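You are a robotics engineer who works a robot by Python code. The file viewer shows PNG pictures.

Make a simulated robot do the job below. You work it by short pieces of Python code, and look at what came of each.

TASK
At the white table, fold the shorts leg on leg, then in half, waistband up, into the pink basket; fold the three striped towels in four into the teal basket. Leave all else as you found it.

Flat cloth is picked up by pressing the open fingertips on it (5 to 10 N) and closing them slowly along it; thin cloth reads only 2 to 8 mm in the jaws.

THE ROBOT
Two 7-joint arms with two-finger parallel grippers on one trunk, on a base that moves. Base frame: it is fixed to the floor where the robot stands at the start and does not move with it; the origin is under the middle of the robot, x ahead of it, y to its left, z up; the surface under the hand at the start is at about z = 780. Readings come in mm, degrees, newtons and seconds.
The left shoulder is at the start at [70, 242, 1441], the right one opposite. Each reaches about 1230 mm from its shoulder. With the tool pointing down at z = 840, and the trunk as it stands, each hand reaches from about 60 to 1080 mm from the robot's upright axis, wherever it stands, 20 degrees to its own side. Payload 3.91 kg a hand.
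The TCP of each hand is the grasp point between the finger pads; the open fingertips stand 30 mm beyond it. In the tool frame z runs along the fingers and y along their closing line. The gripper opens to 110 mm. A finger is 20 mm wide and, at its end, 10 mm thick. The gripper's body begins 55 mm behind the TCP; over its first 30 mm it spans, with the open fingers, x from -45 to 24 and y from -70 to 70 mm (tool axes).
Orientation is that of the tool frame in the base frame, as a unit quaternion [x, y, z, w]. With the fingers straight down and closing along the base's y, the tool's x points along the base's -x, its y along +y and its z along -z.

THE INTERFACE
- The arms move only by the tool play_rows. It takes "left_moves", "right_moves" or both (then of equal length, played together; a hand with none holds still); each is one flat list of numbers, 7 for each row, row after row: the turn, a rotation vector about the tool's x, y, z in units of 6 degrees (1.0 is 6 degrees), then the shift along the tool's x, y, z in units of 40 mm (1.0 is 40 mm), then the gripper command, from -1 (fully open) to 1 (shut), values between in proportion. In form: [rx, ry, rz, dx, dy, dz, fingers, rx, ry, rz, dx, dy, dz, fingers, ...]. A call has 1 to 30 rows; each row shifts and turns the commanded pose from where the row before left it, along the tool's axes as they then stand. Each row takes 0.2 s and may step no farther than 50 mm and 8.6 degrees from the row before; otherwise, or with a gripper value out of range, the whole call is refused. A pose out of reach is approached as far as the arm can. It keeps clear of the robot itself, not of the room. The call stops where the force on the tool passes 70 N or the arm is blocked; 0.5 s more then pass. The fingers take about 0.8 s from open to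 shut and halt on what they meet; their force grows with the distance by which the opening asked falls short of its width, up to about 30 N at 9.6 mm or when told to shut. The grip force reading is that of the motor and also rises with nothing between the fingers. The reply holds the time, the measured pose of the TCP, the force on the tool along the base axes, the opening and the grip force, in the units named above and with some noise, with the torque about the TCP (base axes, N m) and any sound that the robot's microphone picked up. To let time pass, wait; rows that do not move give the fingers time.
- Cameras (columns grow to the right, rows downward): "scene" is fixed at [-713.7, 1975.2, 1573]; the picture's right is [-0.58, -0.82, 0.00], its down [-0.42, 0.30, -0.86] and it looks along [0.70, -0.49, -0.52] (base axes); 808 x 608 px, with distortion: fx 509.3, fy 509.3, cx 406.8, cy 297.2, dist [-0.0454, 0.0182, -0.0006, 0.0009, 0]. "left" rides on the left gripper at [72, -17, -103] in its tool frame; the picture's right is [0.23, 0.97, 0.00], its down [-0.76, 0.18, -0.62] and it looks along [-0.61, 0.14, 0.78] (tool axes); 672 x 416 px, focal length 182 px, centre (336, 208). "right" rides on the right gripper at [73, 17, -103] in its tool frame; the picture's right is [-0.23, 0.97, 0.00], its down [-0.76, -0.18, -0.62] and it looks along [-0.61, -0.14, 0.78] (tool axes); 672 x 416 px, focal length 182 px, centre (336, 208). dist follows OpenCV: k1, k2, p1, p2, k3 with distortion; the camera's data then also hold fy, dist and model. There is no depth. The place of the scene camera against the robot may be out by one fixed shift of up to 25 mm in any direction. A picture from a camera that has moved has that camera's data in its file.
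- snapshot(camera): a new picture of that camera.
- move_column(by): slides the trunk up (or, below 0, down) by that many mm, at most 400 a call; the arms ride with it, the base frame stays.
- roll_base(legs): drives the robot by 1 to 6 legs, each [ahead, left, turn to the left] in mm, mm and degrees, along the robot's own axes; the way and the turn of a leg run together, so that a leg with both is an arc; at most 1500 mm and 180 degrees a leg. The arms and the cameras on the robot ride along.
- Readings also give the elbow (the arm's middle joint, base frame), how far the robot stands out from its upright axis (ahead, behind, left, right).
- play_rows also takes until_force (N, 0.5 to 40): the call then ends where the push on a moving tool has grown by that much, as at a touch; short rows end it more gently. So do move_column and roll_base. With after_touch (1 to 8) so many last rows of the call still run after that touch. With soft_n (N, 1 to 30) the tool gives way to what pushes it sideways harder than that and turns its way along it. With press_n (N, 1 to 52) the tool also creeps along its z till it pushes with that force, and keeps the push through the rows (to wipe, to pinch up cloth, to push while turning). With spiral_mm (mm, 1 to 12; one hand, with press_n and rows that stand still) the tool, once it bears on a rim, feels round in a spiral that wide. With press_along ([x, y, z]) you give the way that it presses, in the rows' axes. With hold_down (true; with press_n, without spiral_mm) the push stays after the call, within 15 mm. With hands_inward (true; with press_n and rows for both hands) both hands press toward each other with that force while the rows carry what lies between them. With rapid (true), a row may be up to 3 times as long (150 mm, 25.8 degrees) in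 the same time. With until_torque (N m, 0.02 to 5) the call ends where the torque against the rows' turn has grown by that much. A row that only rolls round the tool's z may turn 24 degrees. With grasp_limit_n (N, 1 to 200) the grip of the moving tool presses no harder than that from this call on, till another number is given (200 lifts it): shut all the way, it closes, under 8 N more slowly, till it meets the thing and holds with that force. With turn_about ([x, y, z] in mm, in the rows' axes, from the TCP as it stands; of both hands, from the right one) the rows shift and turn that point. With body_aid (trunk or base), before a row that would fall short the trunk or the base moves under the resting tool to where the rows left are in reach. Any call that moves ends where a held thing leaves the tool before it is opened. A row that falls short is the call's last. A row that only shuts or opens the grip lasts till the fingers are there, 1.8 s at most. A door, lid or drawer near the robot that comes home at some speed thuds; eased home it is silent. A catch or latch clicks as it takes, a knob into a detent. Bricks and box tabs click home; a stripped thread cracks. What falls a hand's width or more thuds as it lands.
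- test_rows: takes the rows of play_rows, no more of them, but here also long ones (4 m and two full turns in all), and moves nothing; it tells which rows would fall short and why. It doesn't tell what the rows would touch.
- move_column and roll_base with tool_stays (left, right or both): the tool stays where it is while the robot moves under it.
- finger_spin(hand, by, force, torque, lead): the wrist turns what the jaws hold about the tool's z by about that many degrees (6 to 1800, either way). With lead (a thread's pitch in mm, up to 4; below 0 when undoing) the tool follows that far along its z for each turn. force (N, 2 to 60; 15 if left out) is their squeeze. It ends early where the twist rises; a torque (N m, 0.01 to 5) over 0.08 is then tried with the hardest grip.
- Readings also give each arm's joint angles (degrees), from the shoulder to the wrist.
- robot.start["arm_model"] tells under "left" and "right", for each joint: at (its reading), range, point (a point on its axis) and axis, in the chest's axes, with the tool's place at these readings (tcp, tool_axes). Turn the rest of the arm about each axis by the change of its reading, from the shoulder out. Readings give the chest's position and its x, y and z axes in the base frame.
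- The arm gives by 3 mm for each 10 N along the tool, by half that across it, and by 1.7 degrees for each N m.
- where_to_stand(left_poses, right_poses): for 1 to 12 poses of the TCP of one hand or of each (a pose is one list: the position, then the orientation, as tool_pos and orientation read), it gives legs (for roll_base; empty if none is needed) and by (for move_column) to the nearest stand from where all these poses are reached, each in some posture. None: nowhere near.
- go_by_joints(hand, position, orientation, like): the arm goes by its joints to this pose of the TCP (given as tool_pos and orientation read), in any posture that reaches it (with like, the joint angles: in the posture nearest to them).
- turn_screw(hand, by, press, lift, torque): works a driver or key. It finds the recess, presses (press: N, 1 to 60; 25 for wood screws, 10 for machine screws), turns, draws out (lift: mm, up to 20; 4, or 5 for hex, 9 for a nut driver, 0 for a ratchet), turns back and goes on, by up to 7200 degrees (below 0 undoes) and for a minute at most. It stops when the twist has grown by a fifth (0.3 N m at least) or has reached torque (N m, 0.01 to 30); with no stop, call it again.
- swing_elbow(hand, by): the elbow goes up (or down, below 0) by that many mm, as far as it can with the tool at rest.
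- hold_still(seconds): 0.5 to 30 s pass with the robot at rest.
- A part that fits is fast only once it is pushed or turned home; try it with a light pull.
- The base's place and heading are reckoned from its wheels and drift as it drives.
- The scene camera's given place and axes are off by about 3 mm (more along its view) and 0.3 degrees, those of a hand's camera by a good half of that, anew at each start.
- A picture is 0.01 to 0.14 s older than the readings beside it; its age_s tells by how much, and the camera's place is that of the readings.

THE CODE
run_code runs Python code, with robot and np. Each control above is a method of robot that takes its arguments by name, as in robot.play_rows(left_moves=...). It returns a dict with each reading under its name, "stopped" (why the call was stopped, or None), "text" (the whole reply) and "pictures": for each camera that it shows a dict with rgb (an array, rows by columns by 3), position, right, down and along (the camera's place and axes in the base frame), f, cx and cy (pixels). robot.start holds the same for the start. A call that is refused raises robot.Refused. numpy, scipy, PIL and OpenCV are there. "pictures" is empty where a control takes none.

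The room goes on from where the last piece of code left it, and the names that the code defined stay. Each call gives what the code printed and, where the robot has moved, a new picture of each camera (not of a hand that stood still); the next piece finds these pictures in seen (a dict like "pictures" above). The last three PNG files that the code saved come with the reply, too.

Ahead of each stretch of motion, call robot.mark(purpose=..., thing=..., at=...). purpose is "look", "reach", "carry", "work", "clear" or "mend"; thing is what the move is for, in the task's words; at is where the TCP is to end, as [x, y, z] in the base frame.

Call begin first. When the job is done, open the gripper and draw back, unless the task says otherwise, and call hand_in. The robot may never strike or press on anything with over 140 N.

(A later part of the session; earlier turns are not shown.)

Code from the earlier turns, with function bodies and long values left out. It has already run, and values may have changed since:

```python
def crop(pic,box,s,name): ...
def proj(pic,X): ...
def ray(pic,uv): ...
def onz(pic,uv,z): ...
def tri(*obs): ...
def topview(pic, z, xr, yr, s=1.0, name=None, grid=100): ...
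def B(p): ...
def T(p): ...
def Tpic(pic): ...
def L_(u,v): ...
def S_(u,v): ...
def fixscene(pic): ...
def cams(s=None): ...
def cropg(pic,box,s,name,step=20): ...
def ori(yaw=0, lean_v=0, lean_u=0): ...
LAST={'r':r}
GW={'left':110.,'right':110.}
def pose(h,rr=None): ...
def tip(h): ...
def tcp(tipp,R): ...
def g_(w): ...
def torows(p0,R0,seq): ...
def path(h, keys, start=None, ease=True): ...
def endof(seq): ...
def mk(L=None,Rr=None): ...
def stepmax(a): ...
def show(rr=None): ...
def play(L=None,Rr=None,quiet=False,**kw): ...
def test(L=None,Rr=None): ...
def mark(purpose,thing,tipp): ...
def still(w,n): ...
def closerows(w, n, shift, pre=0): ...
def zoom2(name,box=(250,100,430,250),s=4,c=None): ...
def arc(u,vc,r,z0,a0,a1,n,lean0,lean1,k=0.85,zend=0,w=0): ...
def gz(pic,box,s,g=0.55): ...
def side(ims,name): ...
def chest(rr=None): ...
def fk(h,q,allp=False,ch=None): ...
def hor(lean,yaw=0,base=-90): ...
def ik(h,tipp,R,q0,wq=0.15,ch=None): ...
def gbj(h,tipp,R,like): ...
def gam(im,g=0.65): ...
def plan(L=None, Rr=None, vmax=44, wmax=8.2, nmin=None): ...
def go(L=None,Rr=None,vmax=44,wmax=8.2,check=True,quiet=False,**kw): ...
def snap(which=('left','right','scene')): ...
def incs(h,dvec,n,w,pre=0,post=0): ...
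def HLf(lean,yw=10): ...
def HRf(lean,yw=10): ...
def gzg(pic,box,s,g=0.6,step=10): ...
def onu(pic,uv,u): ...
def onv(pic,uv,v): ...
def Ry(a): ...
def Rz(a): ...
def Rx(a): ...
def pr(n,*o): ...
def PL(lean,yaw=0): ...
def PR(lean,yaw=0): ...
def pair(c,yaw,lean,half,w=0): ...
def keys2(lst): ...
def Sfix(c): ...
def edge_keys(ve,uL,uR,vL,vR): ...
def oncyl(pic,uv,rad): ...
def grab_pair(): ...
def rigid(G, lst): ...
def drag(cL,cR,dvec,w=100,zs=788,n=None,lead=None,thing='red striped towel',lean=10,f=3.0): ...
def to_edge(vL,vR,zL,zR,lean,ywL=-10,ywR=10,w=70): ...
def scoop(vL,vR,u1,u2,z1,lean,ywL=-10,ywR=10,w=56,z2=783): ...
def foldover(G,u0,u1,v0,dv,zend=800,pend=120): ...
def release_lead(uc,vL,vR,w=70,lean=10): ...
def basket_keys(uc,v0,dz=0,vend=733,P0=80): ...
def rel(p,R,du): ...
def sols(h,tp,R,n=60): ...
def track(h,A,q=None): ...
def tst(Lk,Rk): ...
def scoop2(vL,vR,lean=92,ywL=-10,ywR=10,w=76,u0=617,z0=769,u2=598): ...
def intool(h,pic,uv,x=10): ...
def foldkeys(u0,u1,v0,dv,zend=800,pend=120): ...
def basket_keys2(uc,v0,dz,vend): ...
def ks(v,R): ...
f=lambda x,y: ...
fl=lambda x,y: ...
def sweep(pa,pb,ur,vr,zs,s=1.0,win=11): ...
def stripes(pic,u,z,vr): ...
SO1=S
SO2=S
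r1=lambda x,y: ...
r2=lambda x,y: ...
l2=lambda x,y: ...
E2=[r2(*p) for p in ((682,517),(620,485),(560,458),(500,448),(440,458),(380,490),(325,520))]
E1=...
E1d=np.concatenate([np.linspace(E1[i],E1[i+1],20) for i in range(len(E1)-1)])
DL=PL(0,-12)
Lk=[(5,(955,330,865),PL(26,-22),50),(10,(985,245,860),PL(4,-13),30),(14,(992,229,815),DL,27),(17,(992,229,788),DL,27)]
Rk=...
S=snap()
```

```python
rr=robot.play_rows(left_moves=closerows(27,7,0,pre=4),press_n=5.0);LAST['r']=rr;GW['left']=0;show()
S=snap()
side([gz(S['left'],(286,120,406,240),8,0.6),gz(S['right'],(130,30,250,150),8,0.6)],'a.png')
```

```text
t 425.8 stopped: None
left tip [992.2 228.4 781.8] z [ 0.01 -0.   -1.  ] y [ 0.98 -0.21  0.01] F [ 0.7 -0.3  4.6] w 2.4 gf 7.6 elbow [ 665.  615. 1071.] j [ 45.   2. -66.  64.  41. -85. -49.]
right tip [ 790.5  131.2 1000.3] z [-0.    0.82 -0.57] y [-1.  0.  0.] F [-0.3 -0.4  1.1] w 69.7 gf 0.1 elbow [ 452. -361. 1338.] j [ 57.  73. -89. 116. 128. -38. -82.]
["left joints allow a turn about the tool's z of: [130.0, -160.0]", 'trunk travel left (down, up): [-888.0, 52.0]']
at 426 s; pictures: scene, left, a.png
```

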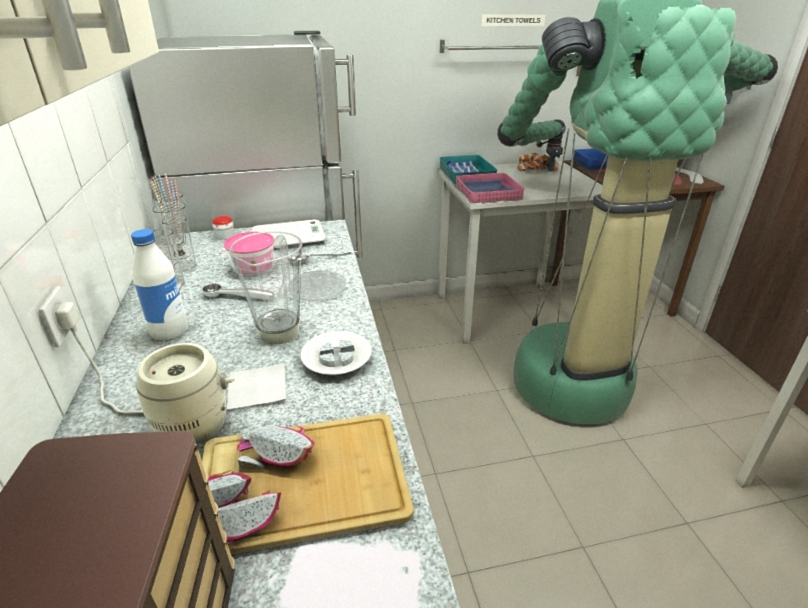

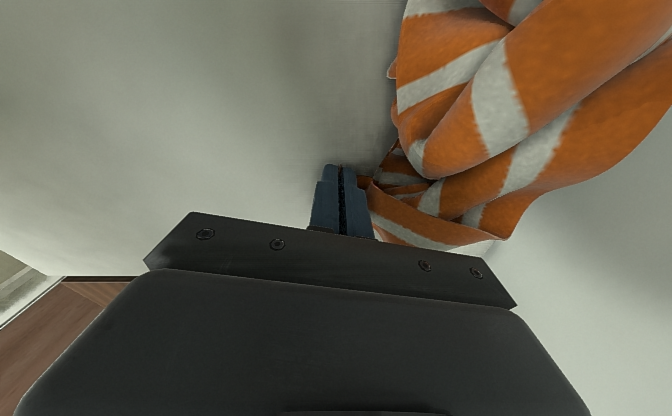

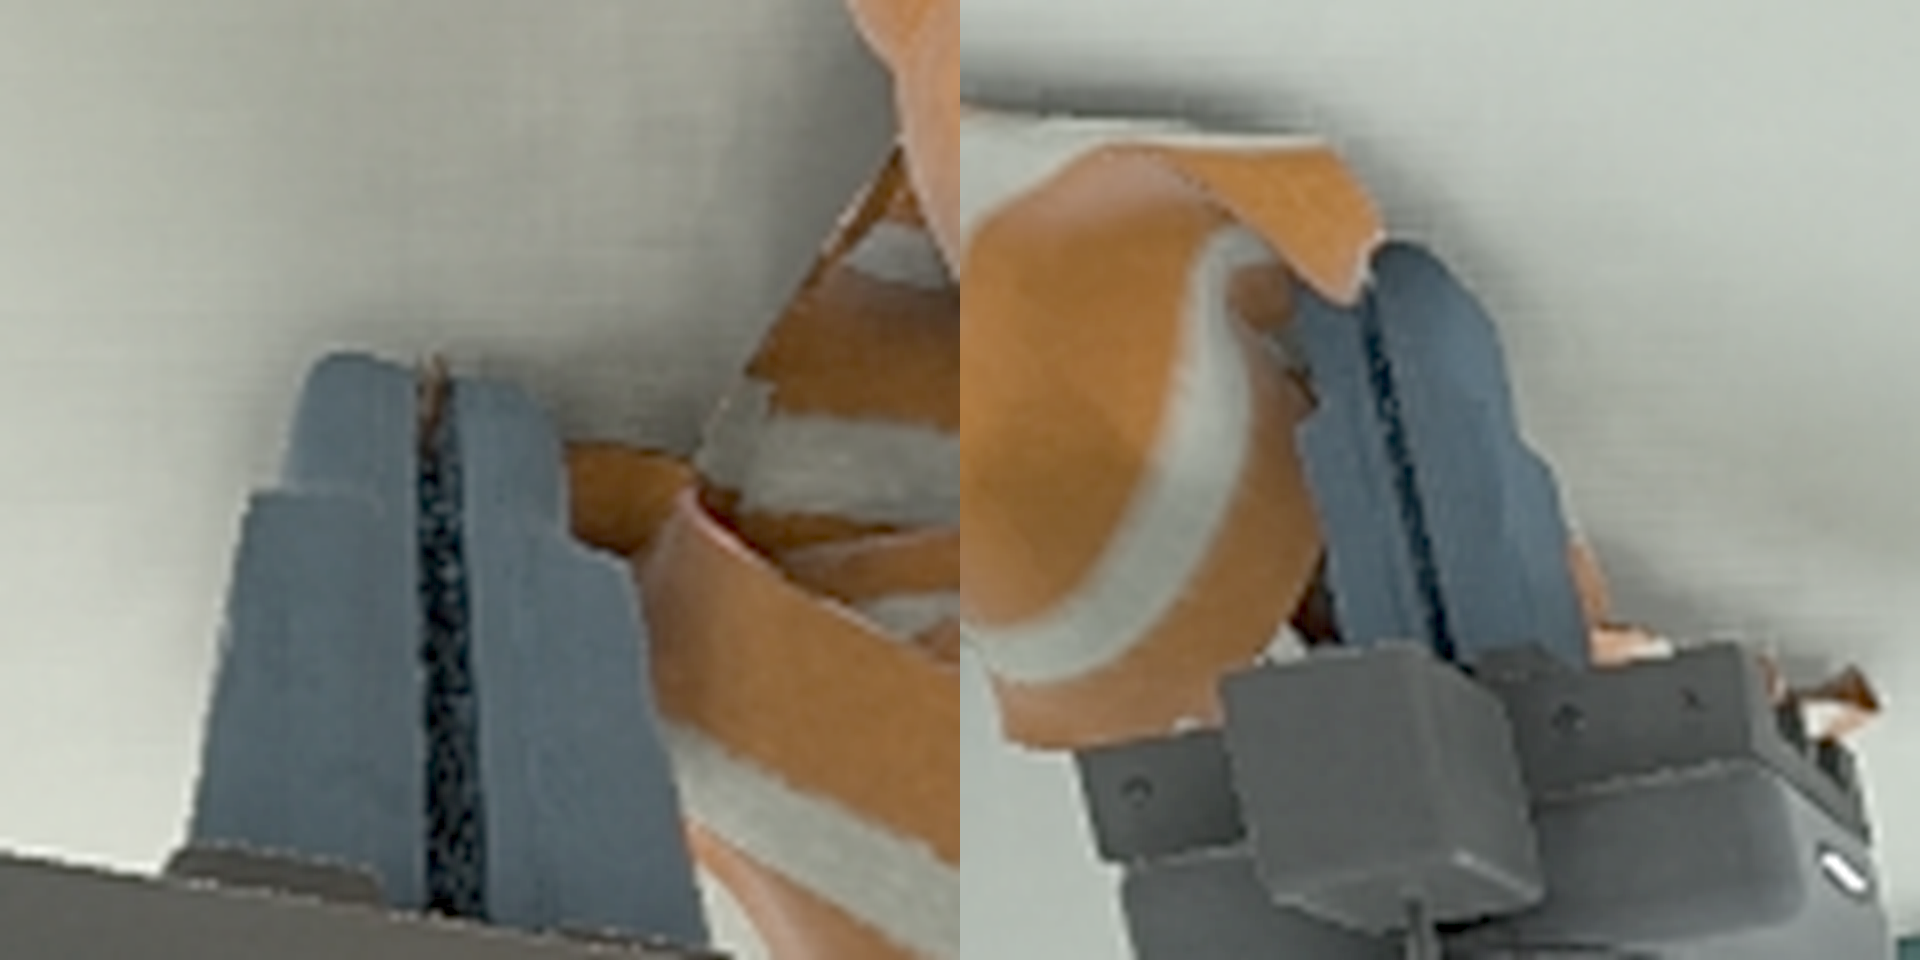

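```python
mark('carry','orange striped towel',(800,430,1350))
Lk=[(4,(985,238,850),PL(3,-10),0),(9,(935,305,1000),PL(10,-5),0),(15,(860,385,1200),PL(20,0),0),(21,(805,430,1350),PL(26,0),0)]
Rk=[(8,(790,135,1020),ori(yaw=90,lean_v=-66),70),(21,(800,215,1050),ori(yaw=90,lean_v=-80),70)]
La,Ra=tst(Lk,Rk)
go(Lk,Rk)
S=snap()
side([gz(S['left'],(216,0,456,260),3,0.65),gz(S['right'],(186,0,486,260),3,0.65)],'a.png')
side([gz(S['scene'],(490,40,600,210),6,0.8)],'c.png')
```

```text
21 every row is in reach
t 430.6 stopped: None
left tip [ 807.9  429.7 1349.2] z [ 0.43 -0.   -0.9 ] y [ 0.9  -0.    0.43] F [-0.9 -0.  -0.1] w 2.4 gf 7.2 elbow [ 723.  925. 1458.] j [  91.   36.  -76.  133.   74. -102.    2.]
right tip [ 800.   214.3 1049.8] z [-0.    0.98 -0.17] y [-1.   -0.   -0.01] F [-0.  -0.2  0.8] w 69.7 gf 0.2 elbow [ 440. -330. 1231.] j [  32.   65.  -61.  113.  149.  -42. -100.]
["left joints allow a turn about the tool's z of: [170.0, -170.0]", "right joints allow a turn about the tool's z of: [280.0, -100.0]", 'trunk travel left (down, up): [-888.0, 52.0]']
at 431 s; pictures: scene, right, left, a.png, c.png
```

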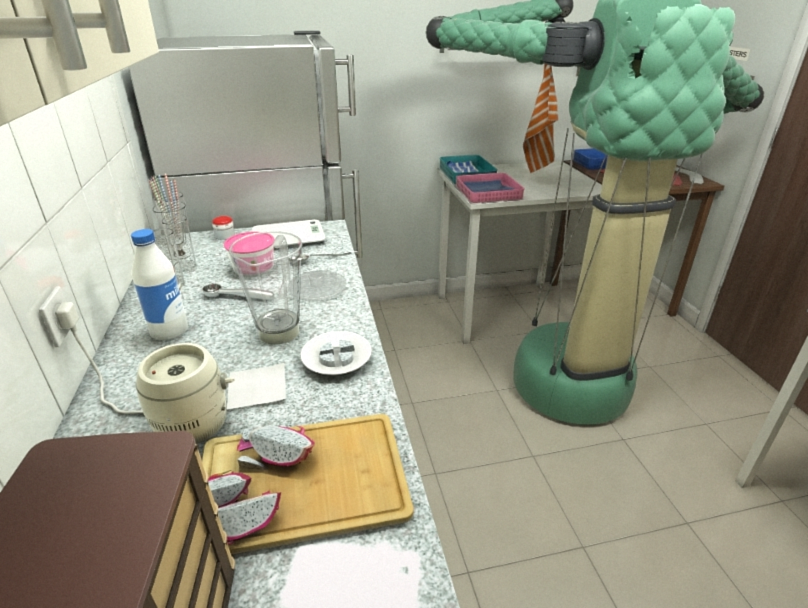

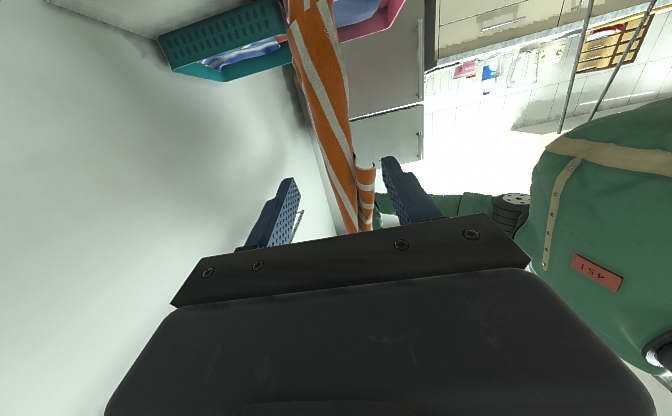

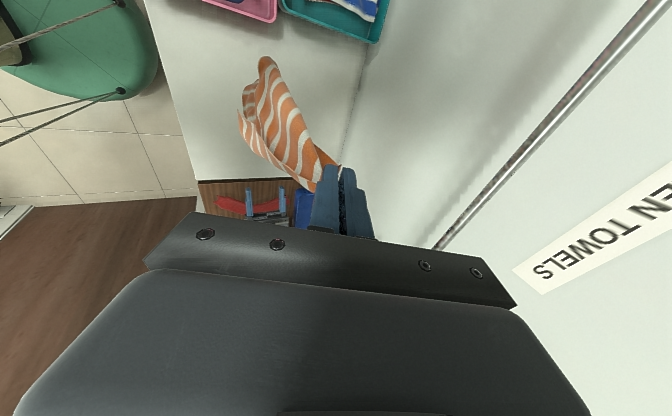

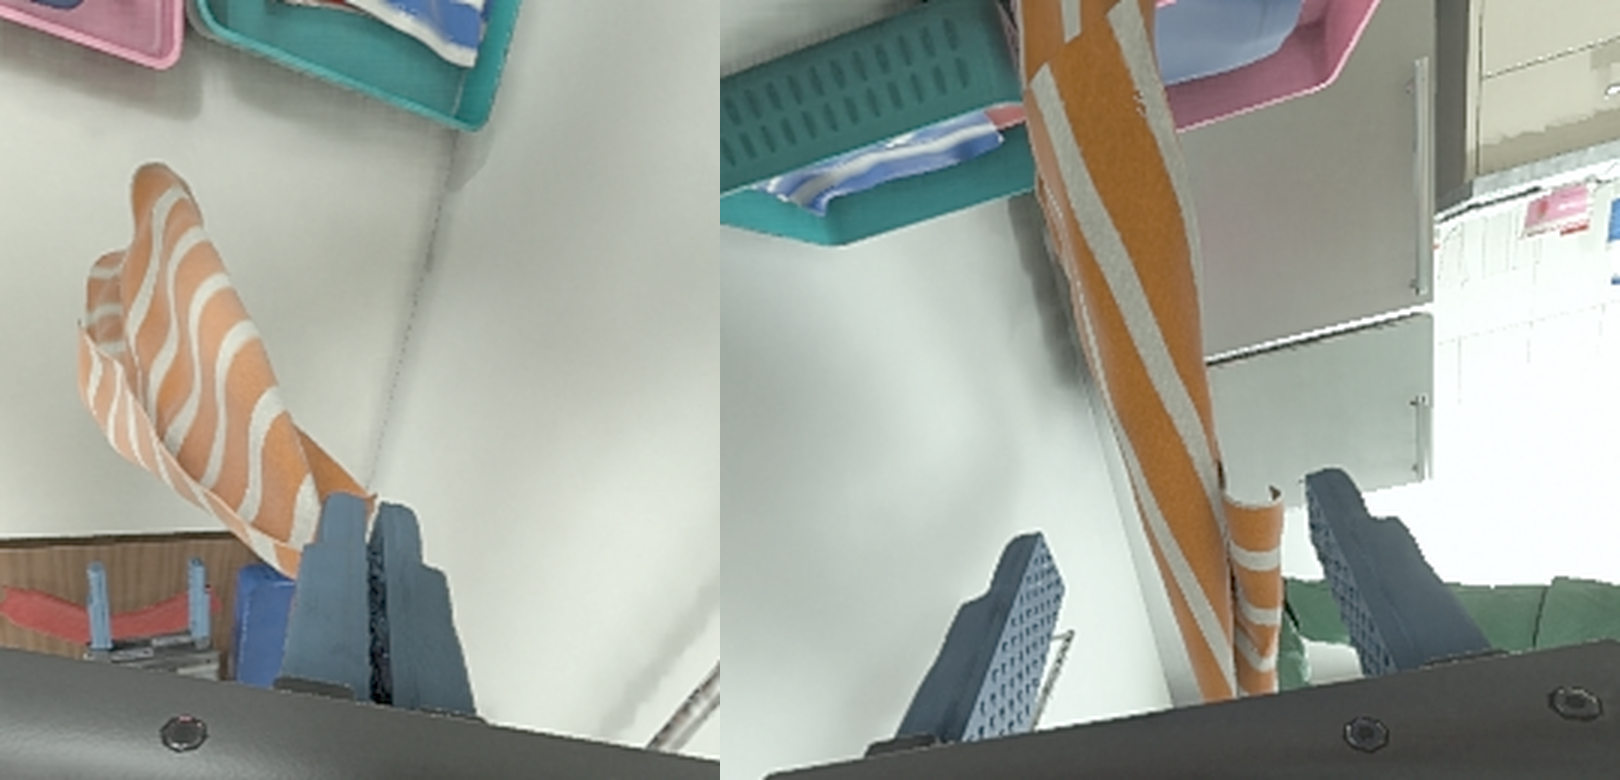

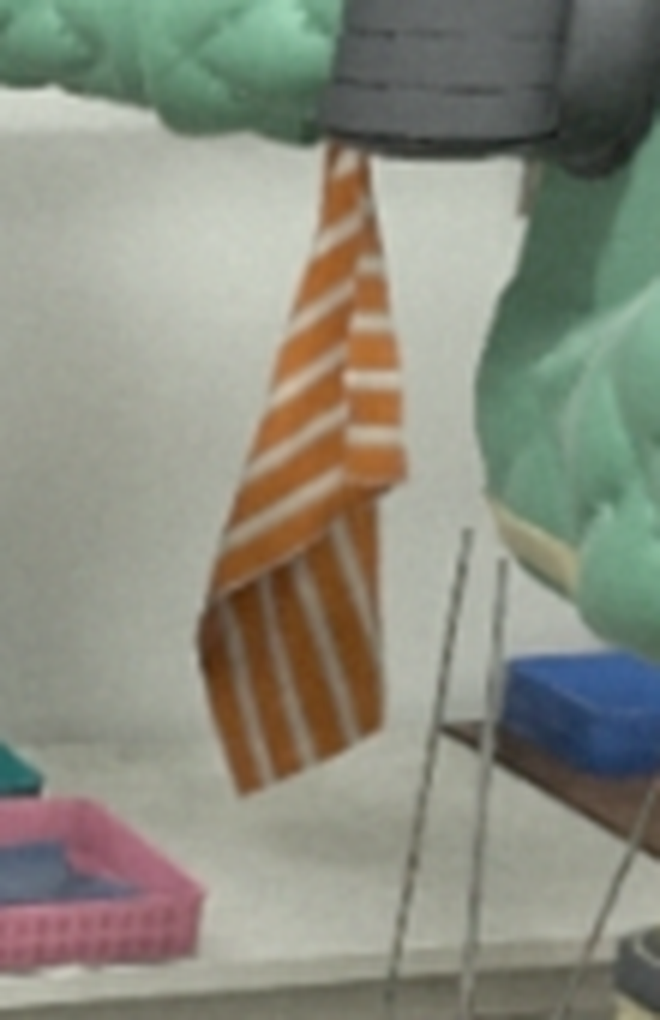

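```python
import time;time.sleep(2.5)
S=snap();SH=S
side([gzg(S['left'],(225,45,345,205),7,0.8),gzg(S['right'],(320,110,400,240),8,0.7)],'a.png')
side([gzg(S['scene'],(515,60,575,180),10,0.8)],'c.png')
```

```text
at 434 s; pictures: a.png, c.png
```

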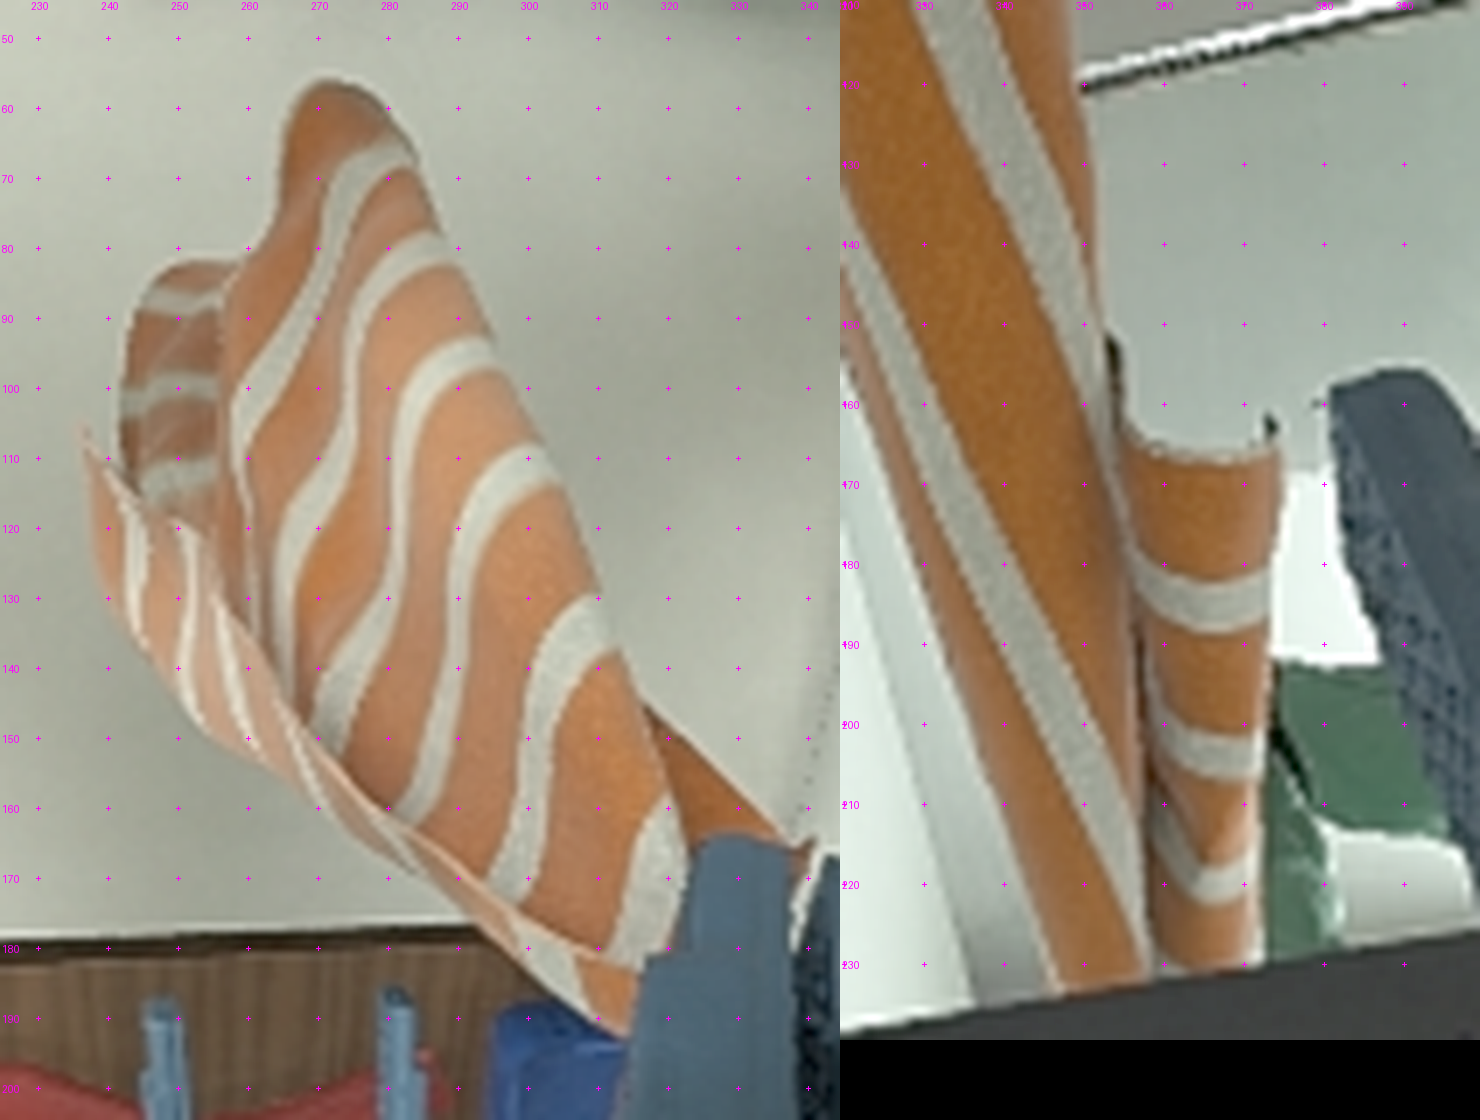

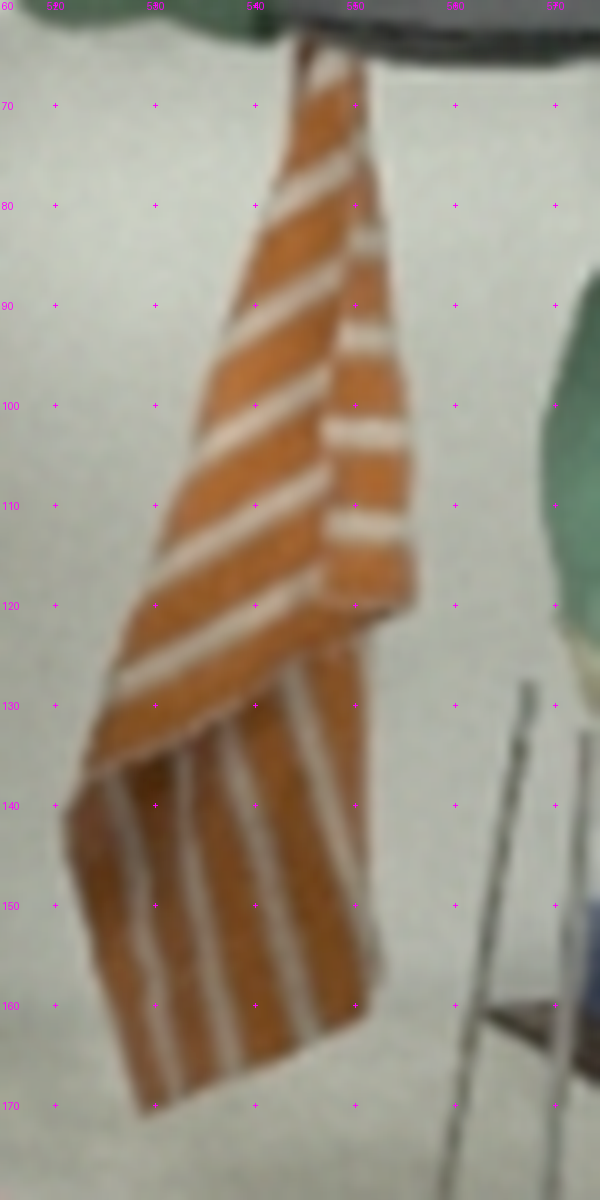

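```python
pr('corner',(S['left'],(236,105)),(S['right'],(373,161)),(S['scene'],(546.3,120.3)))
pr('corner LR',(S['left'],(236,105)),(S['right'],(373,161)))
pr('s7 hem',(S['left'],(243.5,115.5)),(S['scene'],(547.3,111.8)))
pr('s6 hem',(S['left'],(251.5,121)),(S['scene'],(546.8,102.5)))
pr('s5 hem',(S['left'],(255.8,129)),(S['scene'],(548.5,93)))
pr('s4 hem',(S['left'],(264.5,144)),(S['scene'],(550,83.5)))
pr('curl bottom',(S['right'],(365,167)),(S['scene'],(556,119.8)))
pr('lowest',(S['left'],(250,82)),(S['scene'],(528.8,171)))
pr('+v fold bottom',(S['left'],(271,56)),(S['scene'],(521.5,140)))
for z in (1070,1080): print(onz(S['scene'],(556,119.8),z),onz(S['right'],(356,165),z))
print(proj(S['scene'],tip('left')))
```

```text
corner [ 748.2  419.7 1099.3] 3.7
corner LR [ 747.3  414.1 1098.6] 0.2
s7 hem [ 757.2  415.3 1133.5] 4.1
s6 hem [ 764.2  420.2 1172.2] 4.4
s5 hem [ 763.7  420.9 1212. ] 2.9
s4 hem [ 767.4  418.2 1250.8] 2.9
curl bottom [ 766.5  369.1 1093.4] 0.2
lowest [802.7 432.  850.1] 7.7
+v fold bottom [823.5 491.4 994.4] 4.3
[ 869.73260476  311.98658581 1070.        ] [ 781.23947527  310.97174373 1070.        ]
[ 826.33663971  335.92536981 1080.        ] [ 780.77923555  345.92083127 1080.        ]
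[547.17570722  57.8988496 ]
at 434 s; pictures: none, as the robot has not moved
```

```python
def RH(az,up=0): # right hand level, fingers toward azimuth az, camera below
    return Rz(az-90)*ori(yaw=90,lean_v=-90-up)
print(RH(0).apply([0,0,1]).round(2),RH(0).apply([1,0,0]).round(2))
for lv,lu,z in ((0,0,1305),(8,-8,1305),(12,-10,1310)):
    RL=ori(yaw=-90+98,lean_v=lv,lean_u=lu)
    Lk=[(16,(815,455,z),RL,0)]
    Rk=[(8,(715,250,1055),RH(48,-6),60),(16,(700,365,1060),RH(10,0),50)]
    La,Ra=tst(Lk,Rk)
    q=np.array(LAST['r']['left_joint angles'])
    for p,R,w in La: q,e=ik('left',p+R.apply([0,0,30]),R,q,wq=0.05)
    print(q.round(),e)
track('right',Ra)
```

```text
[ 1.  0. -0.] [-0.  0. -1.]
19 every row is in reach
[  88.   38.  -78.  121.   94. -100.   90.] 3.728095342892653e-05
19 every row is in reach
[ 87.  42. -77. 126.  88. -91.  90.] 5.18310017689831e-05
19 every row is in reach
[ 87.  44. -77. 127.  87. -87.  89.] 6.187427578448888e-05
0 [  32.   64.  -61.  112.  150.  -42. -100.] 0.0 [ 441. -329. 1226.]
2 [  30.   66.  -62.  116.  154.  -33. -104.] 0.0 [ 423. -340. 1237.]
4 [  23.   69.  -59.  123.  163.  -20. -114.] 0.0 [ 392. -349. 1240.]
6 [   3.   65.  -43.  129.  163.   -7. -119.] 0.0 [ 329. -340. 1196.]
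8 [  -8.   59.  -34.  134.  149.    5. -110.] 0.0 [ 274. -314. 1147.]
10 [ -10.   55.  -36.  136.  138.   16. -105.] 0.0 [ 258. -288. 1111.]
12 [ -10.   47.  -41.  138.  132.   29. -108.] 0.0 [ 245. -238. 1056.]
14 [ -10.   38.  -46.  137.  124.   41. -110.] 0.0 [ 236. -173. 1003.]
16 [  -9.   31.  -50.  135.  117.   49. -111.] 0.0 [ 232. -117.  968.]
18 [  -9.   29.  -51.  134.  114.   52. -111.] 0.0 [231. -93. 956.]
at 435 s; pictures: scene
```

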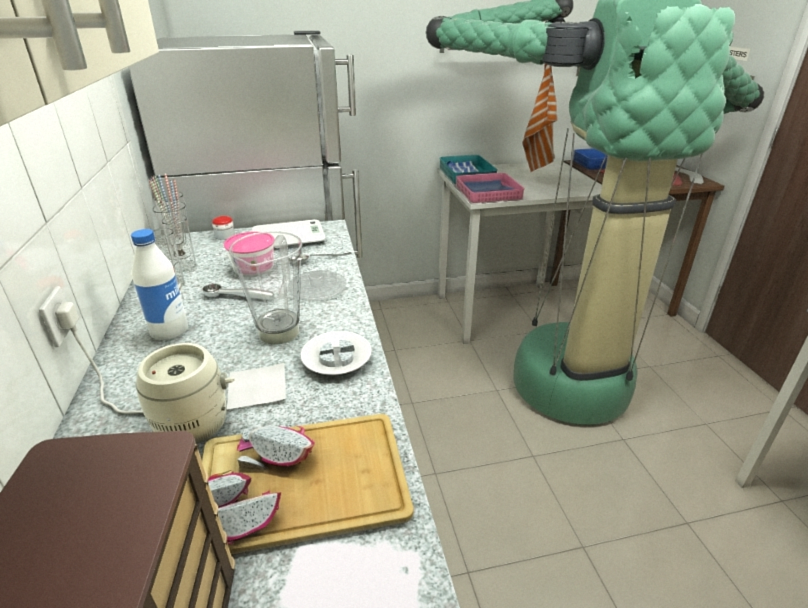

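```python
RL=ori(yaw=-90+98,lean_v=4,lean_u=-4)
Lk=[(18,(825,455,1315),RL,0)]
Rk=[(6,(745,225,1020),RH(62,-42),60),(12,(695,305,1015),RH(22,-38),55),(18,(710,368,1062),RH(8,-3),46)]
La,Ra=tst(Lk,Rk);track('right',Ra)
```

```text
21 every row is in reach
0 [ 32.  64. -61. 112. 148. -41. -98.] 0.0 [ 442. -329. 1227.]
2 [ 31.  67. -61. 118. 134. -31. -83.] 0.0 [ 427. -342. 1244.]
4 [ 31.  69. -62. 127.  91. -25. -38.] 0.0 [ 416. -350. 1258.]
6 [ 30.  68. -62. 133.  54. -35.   2.] 0.0 [ 419. -346. 1249.]
8 [ 27.  66. -64. 138.  29. -39.  29.] 0.0 [ 415. -339. 1231.]
10 [ 25.  61. -66. 141.   9. -51.  49.] 0.0 [ 422. -315. 1187.]
12 [ 23.  54. -69. 143.  -3. -65.  59.] 1.0 [ 433. -274. 1129.]
14 [ 21.  48. -71. 142. -17. -73.  66.] 0.0 [ 434. -236. 1086.]
16 [ 19.  44. -74. 140. -37. -74.  72.] 0.0 [ 427. -203. 1051.]
18 [ 18.  39. -76. 136. -53. -76.  77.] 0.0 [ 426. -170. 1024.]
20 [ 17.  37. -76. 135. -59. -77.  78.] 0.0 [ 427. -155. 1014.]
at 435 s; pictures: scene
```

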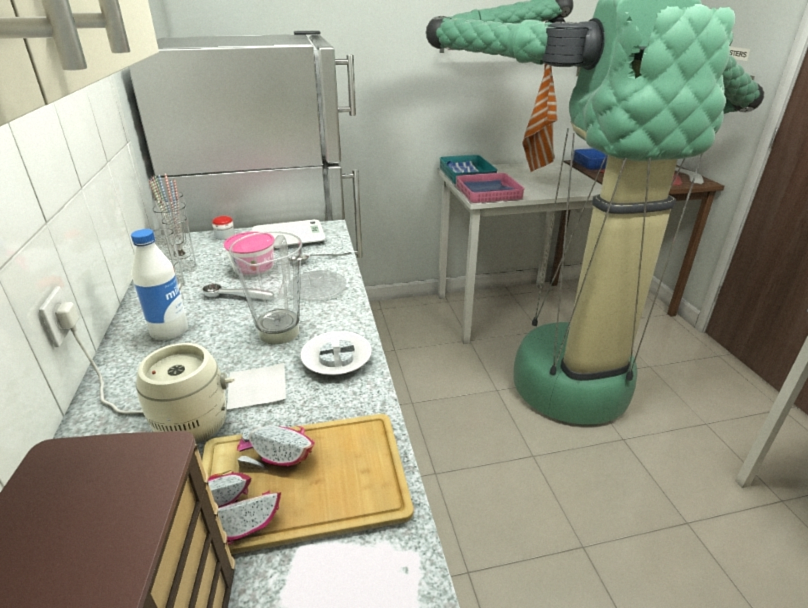

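```python
mark('reach','orange striped towel',(725,368,1062))
Rk=[(6,(755,222,1015),RH(62,-44),60),(12,(712,300,1005),RH(22,-38),55),(18,(725,368,1062),RH(8,-3),46)]
go(Lk,Rk)
time.sleep(2.0)
S=snap();SH=S
side([gzg(S['left'],(236,20,436,205),4,0.8,step=20),gzg(S['right'],(256,20,416,240),4,0.7,step=20)],'a.png')
side([gzg(S['scene'],(505,60,575,190),9,0.8)],'c.png')
```

```text
t 440.6 stopped: None
left tip [ 824.3  455.4 1314.4] z [ 0.07 -0.07 -1.  ] y [-0.14  0.99 -0.08] F [-0.3  0.3 -0.5] w 2.0 gf 6.4 elbow [ 704.  952. 1443.] j [ 89.  40. -77. 124.  92. -96.  90.]
right tip [ 725.   368.6 1061.2] z [ 0.99  0.14 -0.06] y [-0.14  0.99 -0.01] F [ 0.1 -1.1  1.4] w 46.9 gf 0.1 elbow [ 386. -142.  995.] j [ 11.  36. -69. 135. -59. -72.  74.]
["left joints allow a turn about the tool's z of: [260.0, -80.0]", "right joints allow a turn about the tool's z of: [130.0, -280.0]", 'trunk travel left (down, up): [-888.0, 52.0]']
at 441 s; pictures: scene, right, left, a.png, c.png
```

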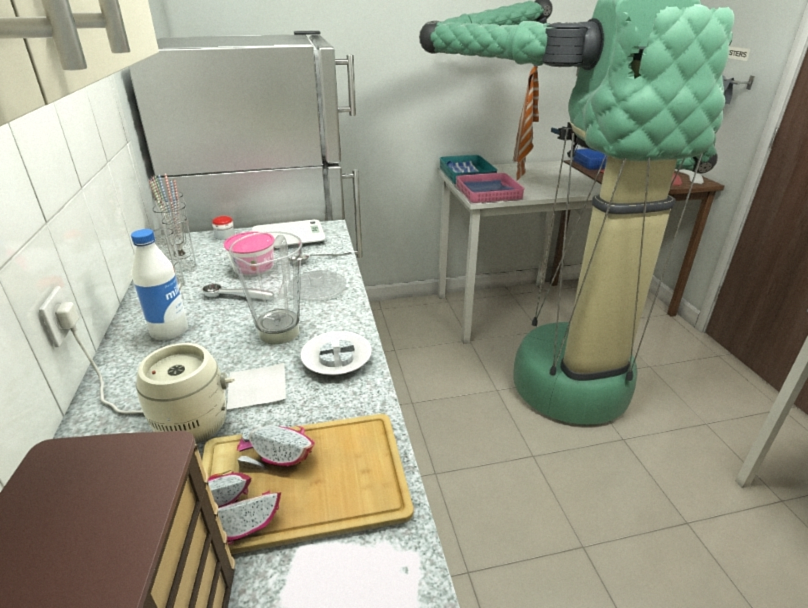

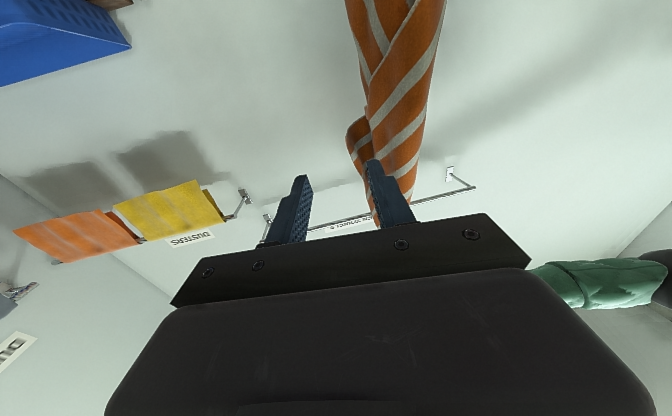

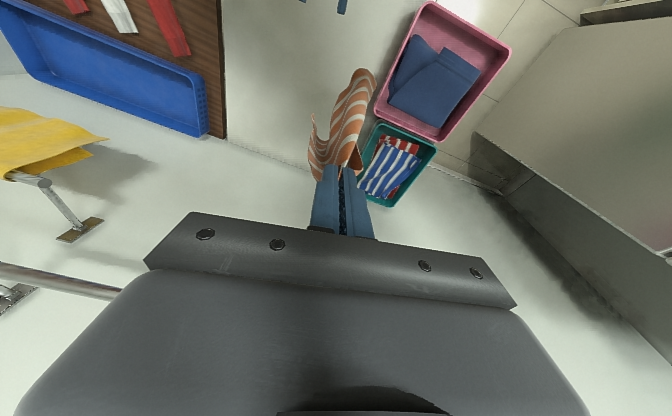

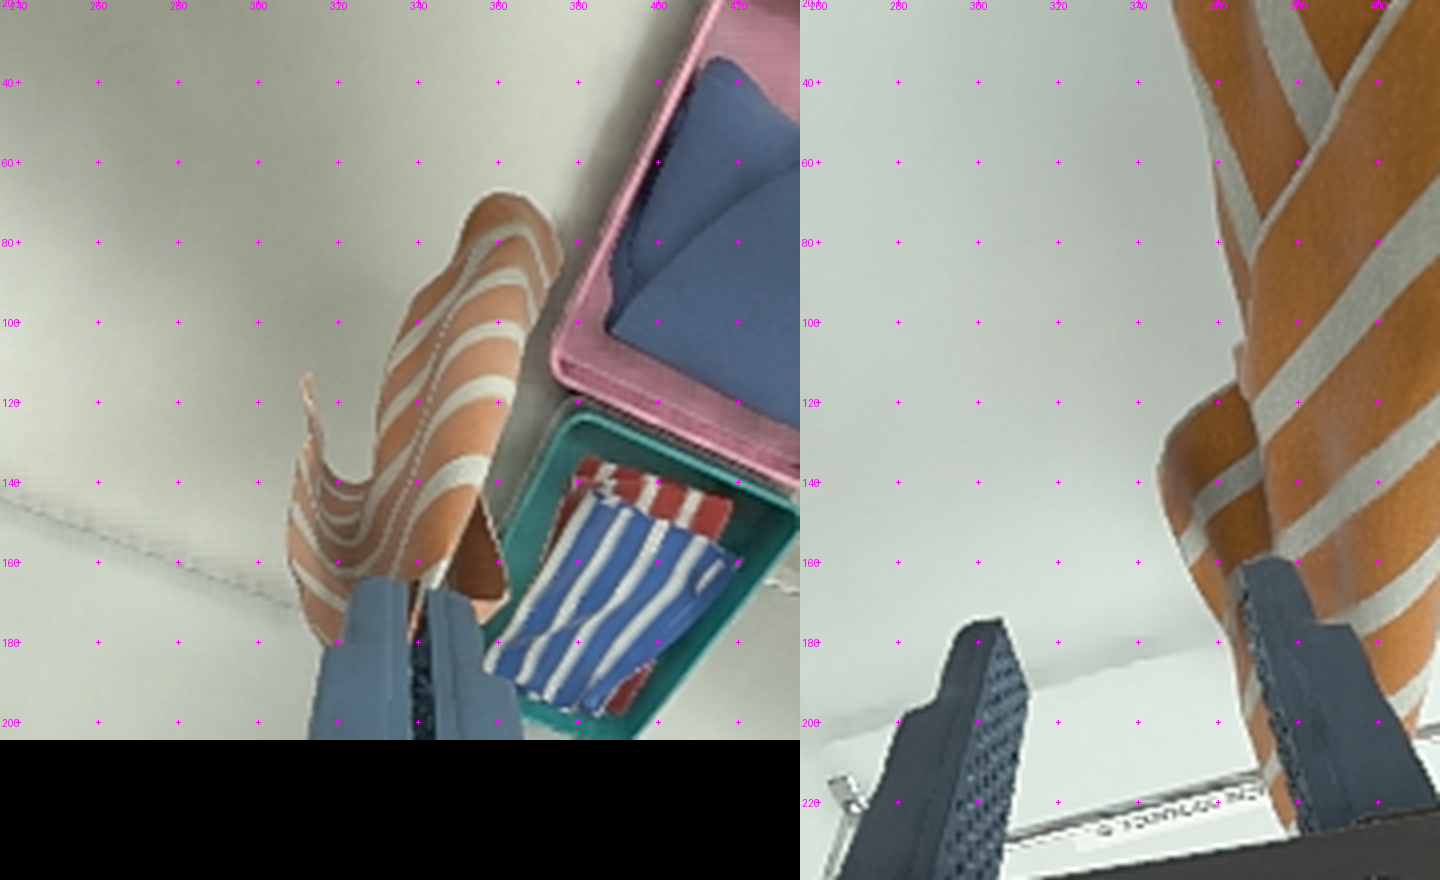

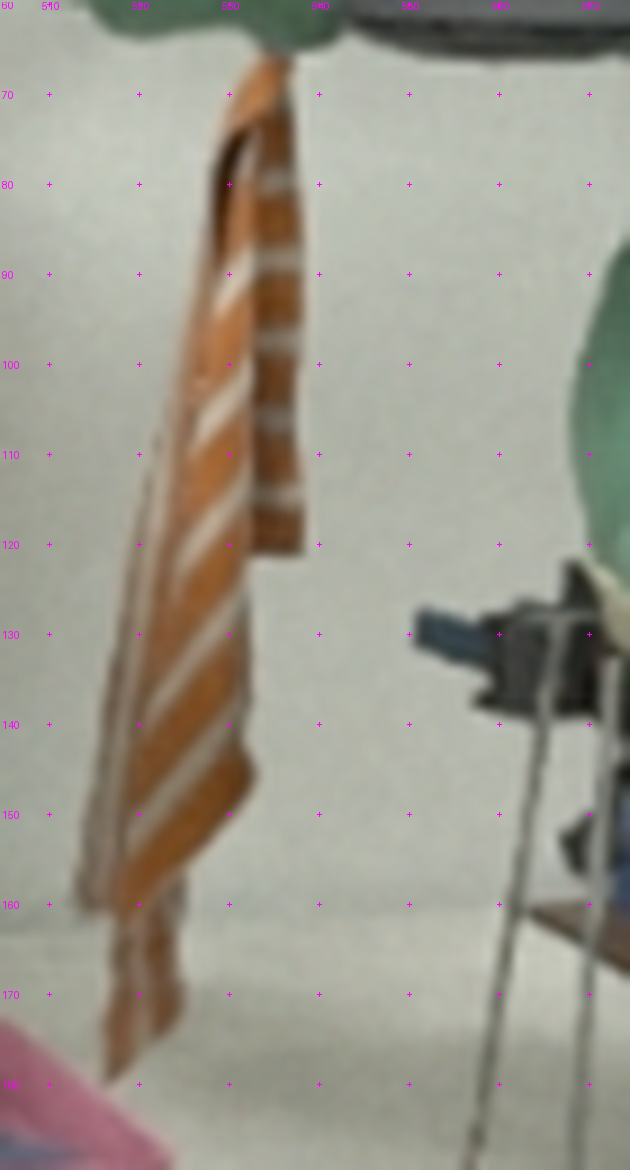

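```python
pr('corner',(S['left'],(312,112.5)),(S['right'],(345,136)),(S['scene'],(538.2,121.2)))
pr('corner LR',(S['left'],(312,112.5)),(S['right'],(345,136)))
pr('corner LS',(S['left'],(312,112.5)),(S['scene'],(538.2,121.2)))
side([gzg(S['left'],(296,100,356,180),12,0.9),gzg(S['right'],(330,95,390,175),12,0.6)],'a.png')
for p in ((312,112.5),(316,125),(318,135),(324,140.5),(329,135),(330,120),(333,105),(340,92),(350,85),(360,67)):
    print(p,[onz(S['left'],p,z).round() for z in (1065,1040,1000)])
```

```text
corner [ 861.3  399.5 1065.7] 3.6
corner LR [ 857.3  396.  1062.8] 1.3
corner LS [ 859.1  400.9 1068.8] 3.1
(312, 112.5) [array([ 857.,  394., 1065.]), array([ 864.,  391., 1040.]), array([ 876.,  387., 1000.])]
(316, 125) [array([ 876.,  408., 1065.]), array([ 885.,  406., 1040.]), array([ 898.,  403., 1000.])]
(318, 135) [array([ 893.,  418., 1065.]), array([ 903.,  416., 1040.]), array([ 919.,  414., 1000.])]
(324, 140.5) [array([ 899.,  433., 1065.]), array([ 909.,  432., 1040.]), array([ 926.,  432., 1000.])]
(329, 135) [array([ 884.,  439., 1065.]), array([ 894.,  439., 1040.]), array([ 908.,  439., 1000.])]
(330, 120) [array([ 856.,  431., 1065.]), array([ 864.,  431., 1040.]), array([ 876.,  430., 1000.])]
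(333, 105) [array([ 830.,  427., 1065.]), array([ 835.,  427., 1040.]), array([ 844.,  426., 1000.])]
(340, 92) [array([ 806.,  432., 1065.]), array([ 810.,  432., 1040.]), array([ 816.,  431., 1000.])]
(350, 85) [array([ 790.,  444., 1065.]), array([ 793.,  445., 1040.]), array([ 797.,  446., 1000.])]
(360, 67) [array([ 761.,  450., 1065.]), array([ 762.,  450., 1040.]), array([ 764.,  452., 1000.])]
at 441 s; pictures: a.png
```

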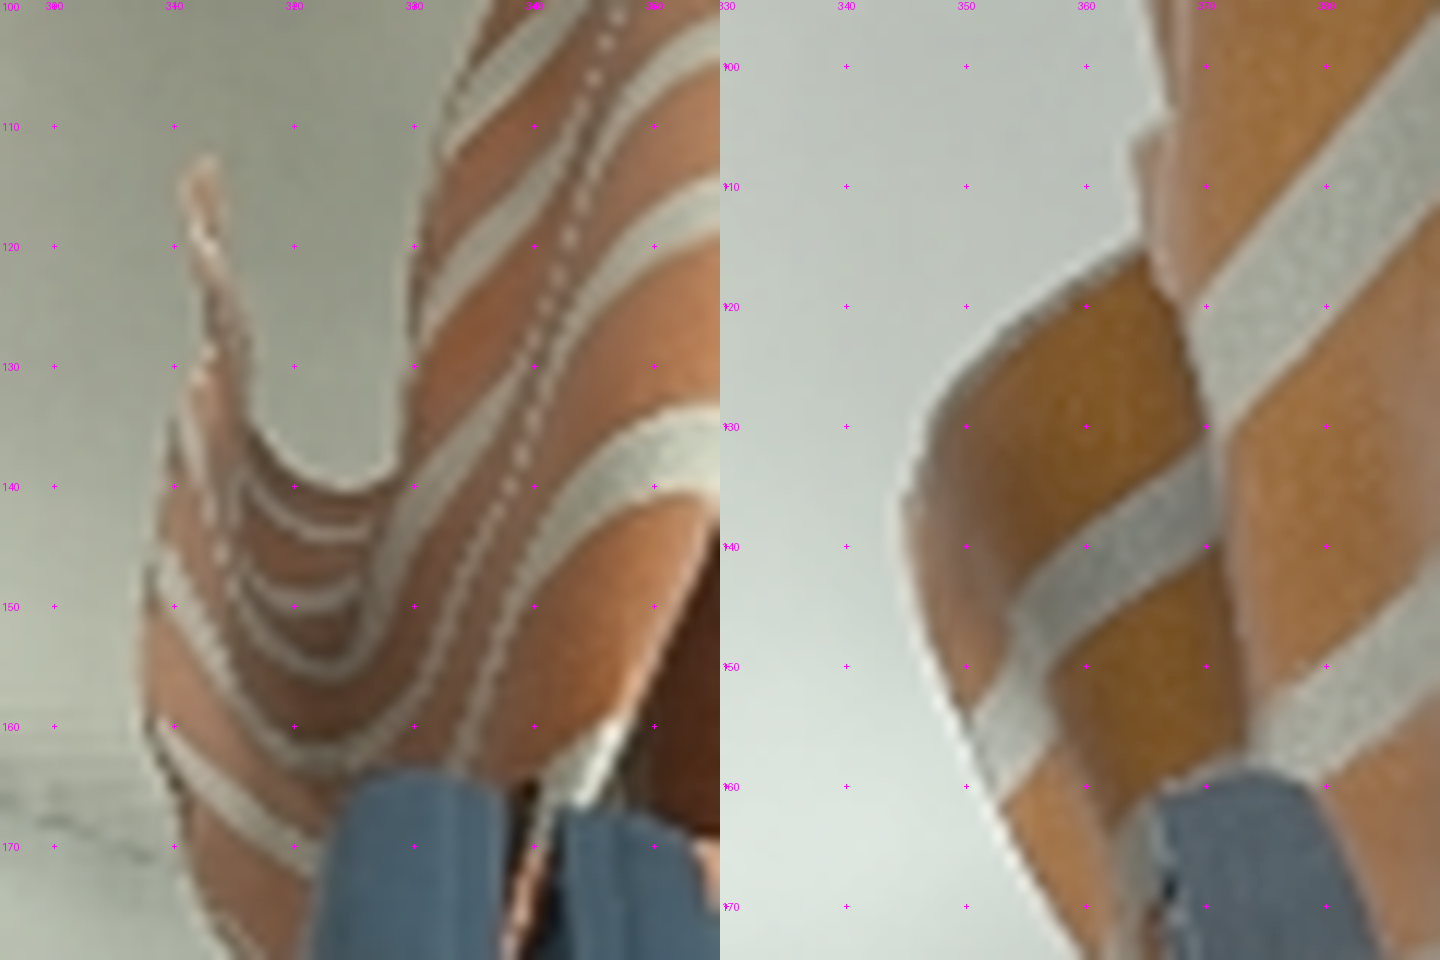

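```python
mark('reach','orange striped towel',(877,410,1082))
R33=RH(33,-3)
go(None,[(5,(805,366,1078),RH(27,-3),36),(8,(845,389,1083),R33,30),(12,(877,410,1082),R33,28)],quiet=True)
S=snap()
side([gzg(S['left'],(276,70,376,180),8,0.9),gzg(S['right'],(286,110,396,220),8,0.6)],'a.png')
show()
```

```text
t 444.0 stopped: None
left tip [ 824.2  454.8 1314.5] z [ 0.07 -0.07 -1.  ] y [-0.14  0.99 -0.08] F [-0.6 -0.  -0.5] w 2.0 gf 6.4 elbow [ 704.  952. 1444.] j [ 89.  40. -77. 124.  92. -96.  91.]
right tip [ 877.   409.4 1082.7] z [ 0.84  0.55 -0.05] y [-0.55  0.84  0.  ] F [-0.3 -0.3  1.2] w 28.9 gf 0.0 elbow [ 516. -182. 1080.] j [ 30.  41. -68. 124. -37. -41.  79.]
["right joints allow a turn about the tool's z of: [210.0, -310.0]", 'trunk travel left (down, up): [-888.0, 52.0]']
at 444 s; pictures: scene, right, a.png
```

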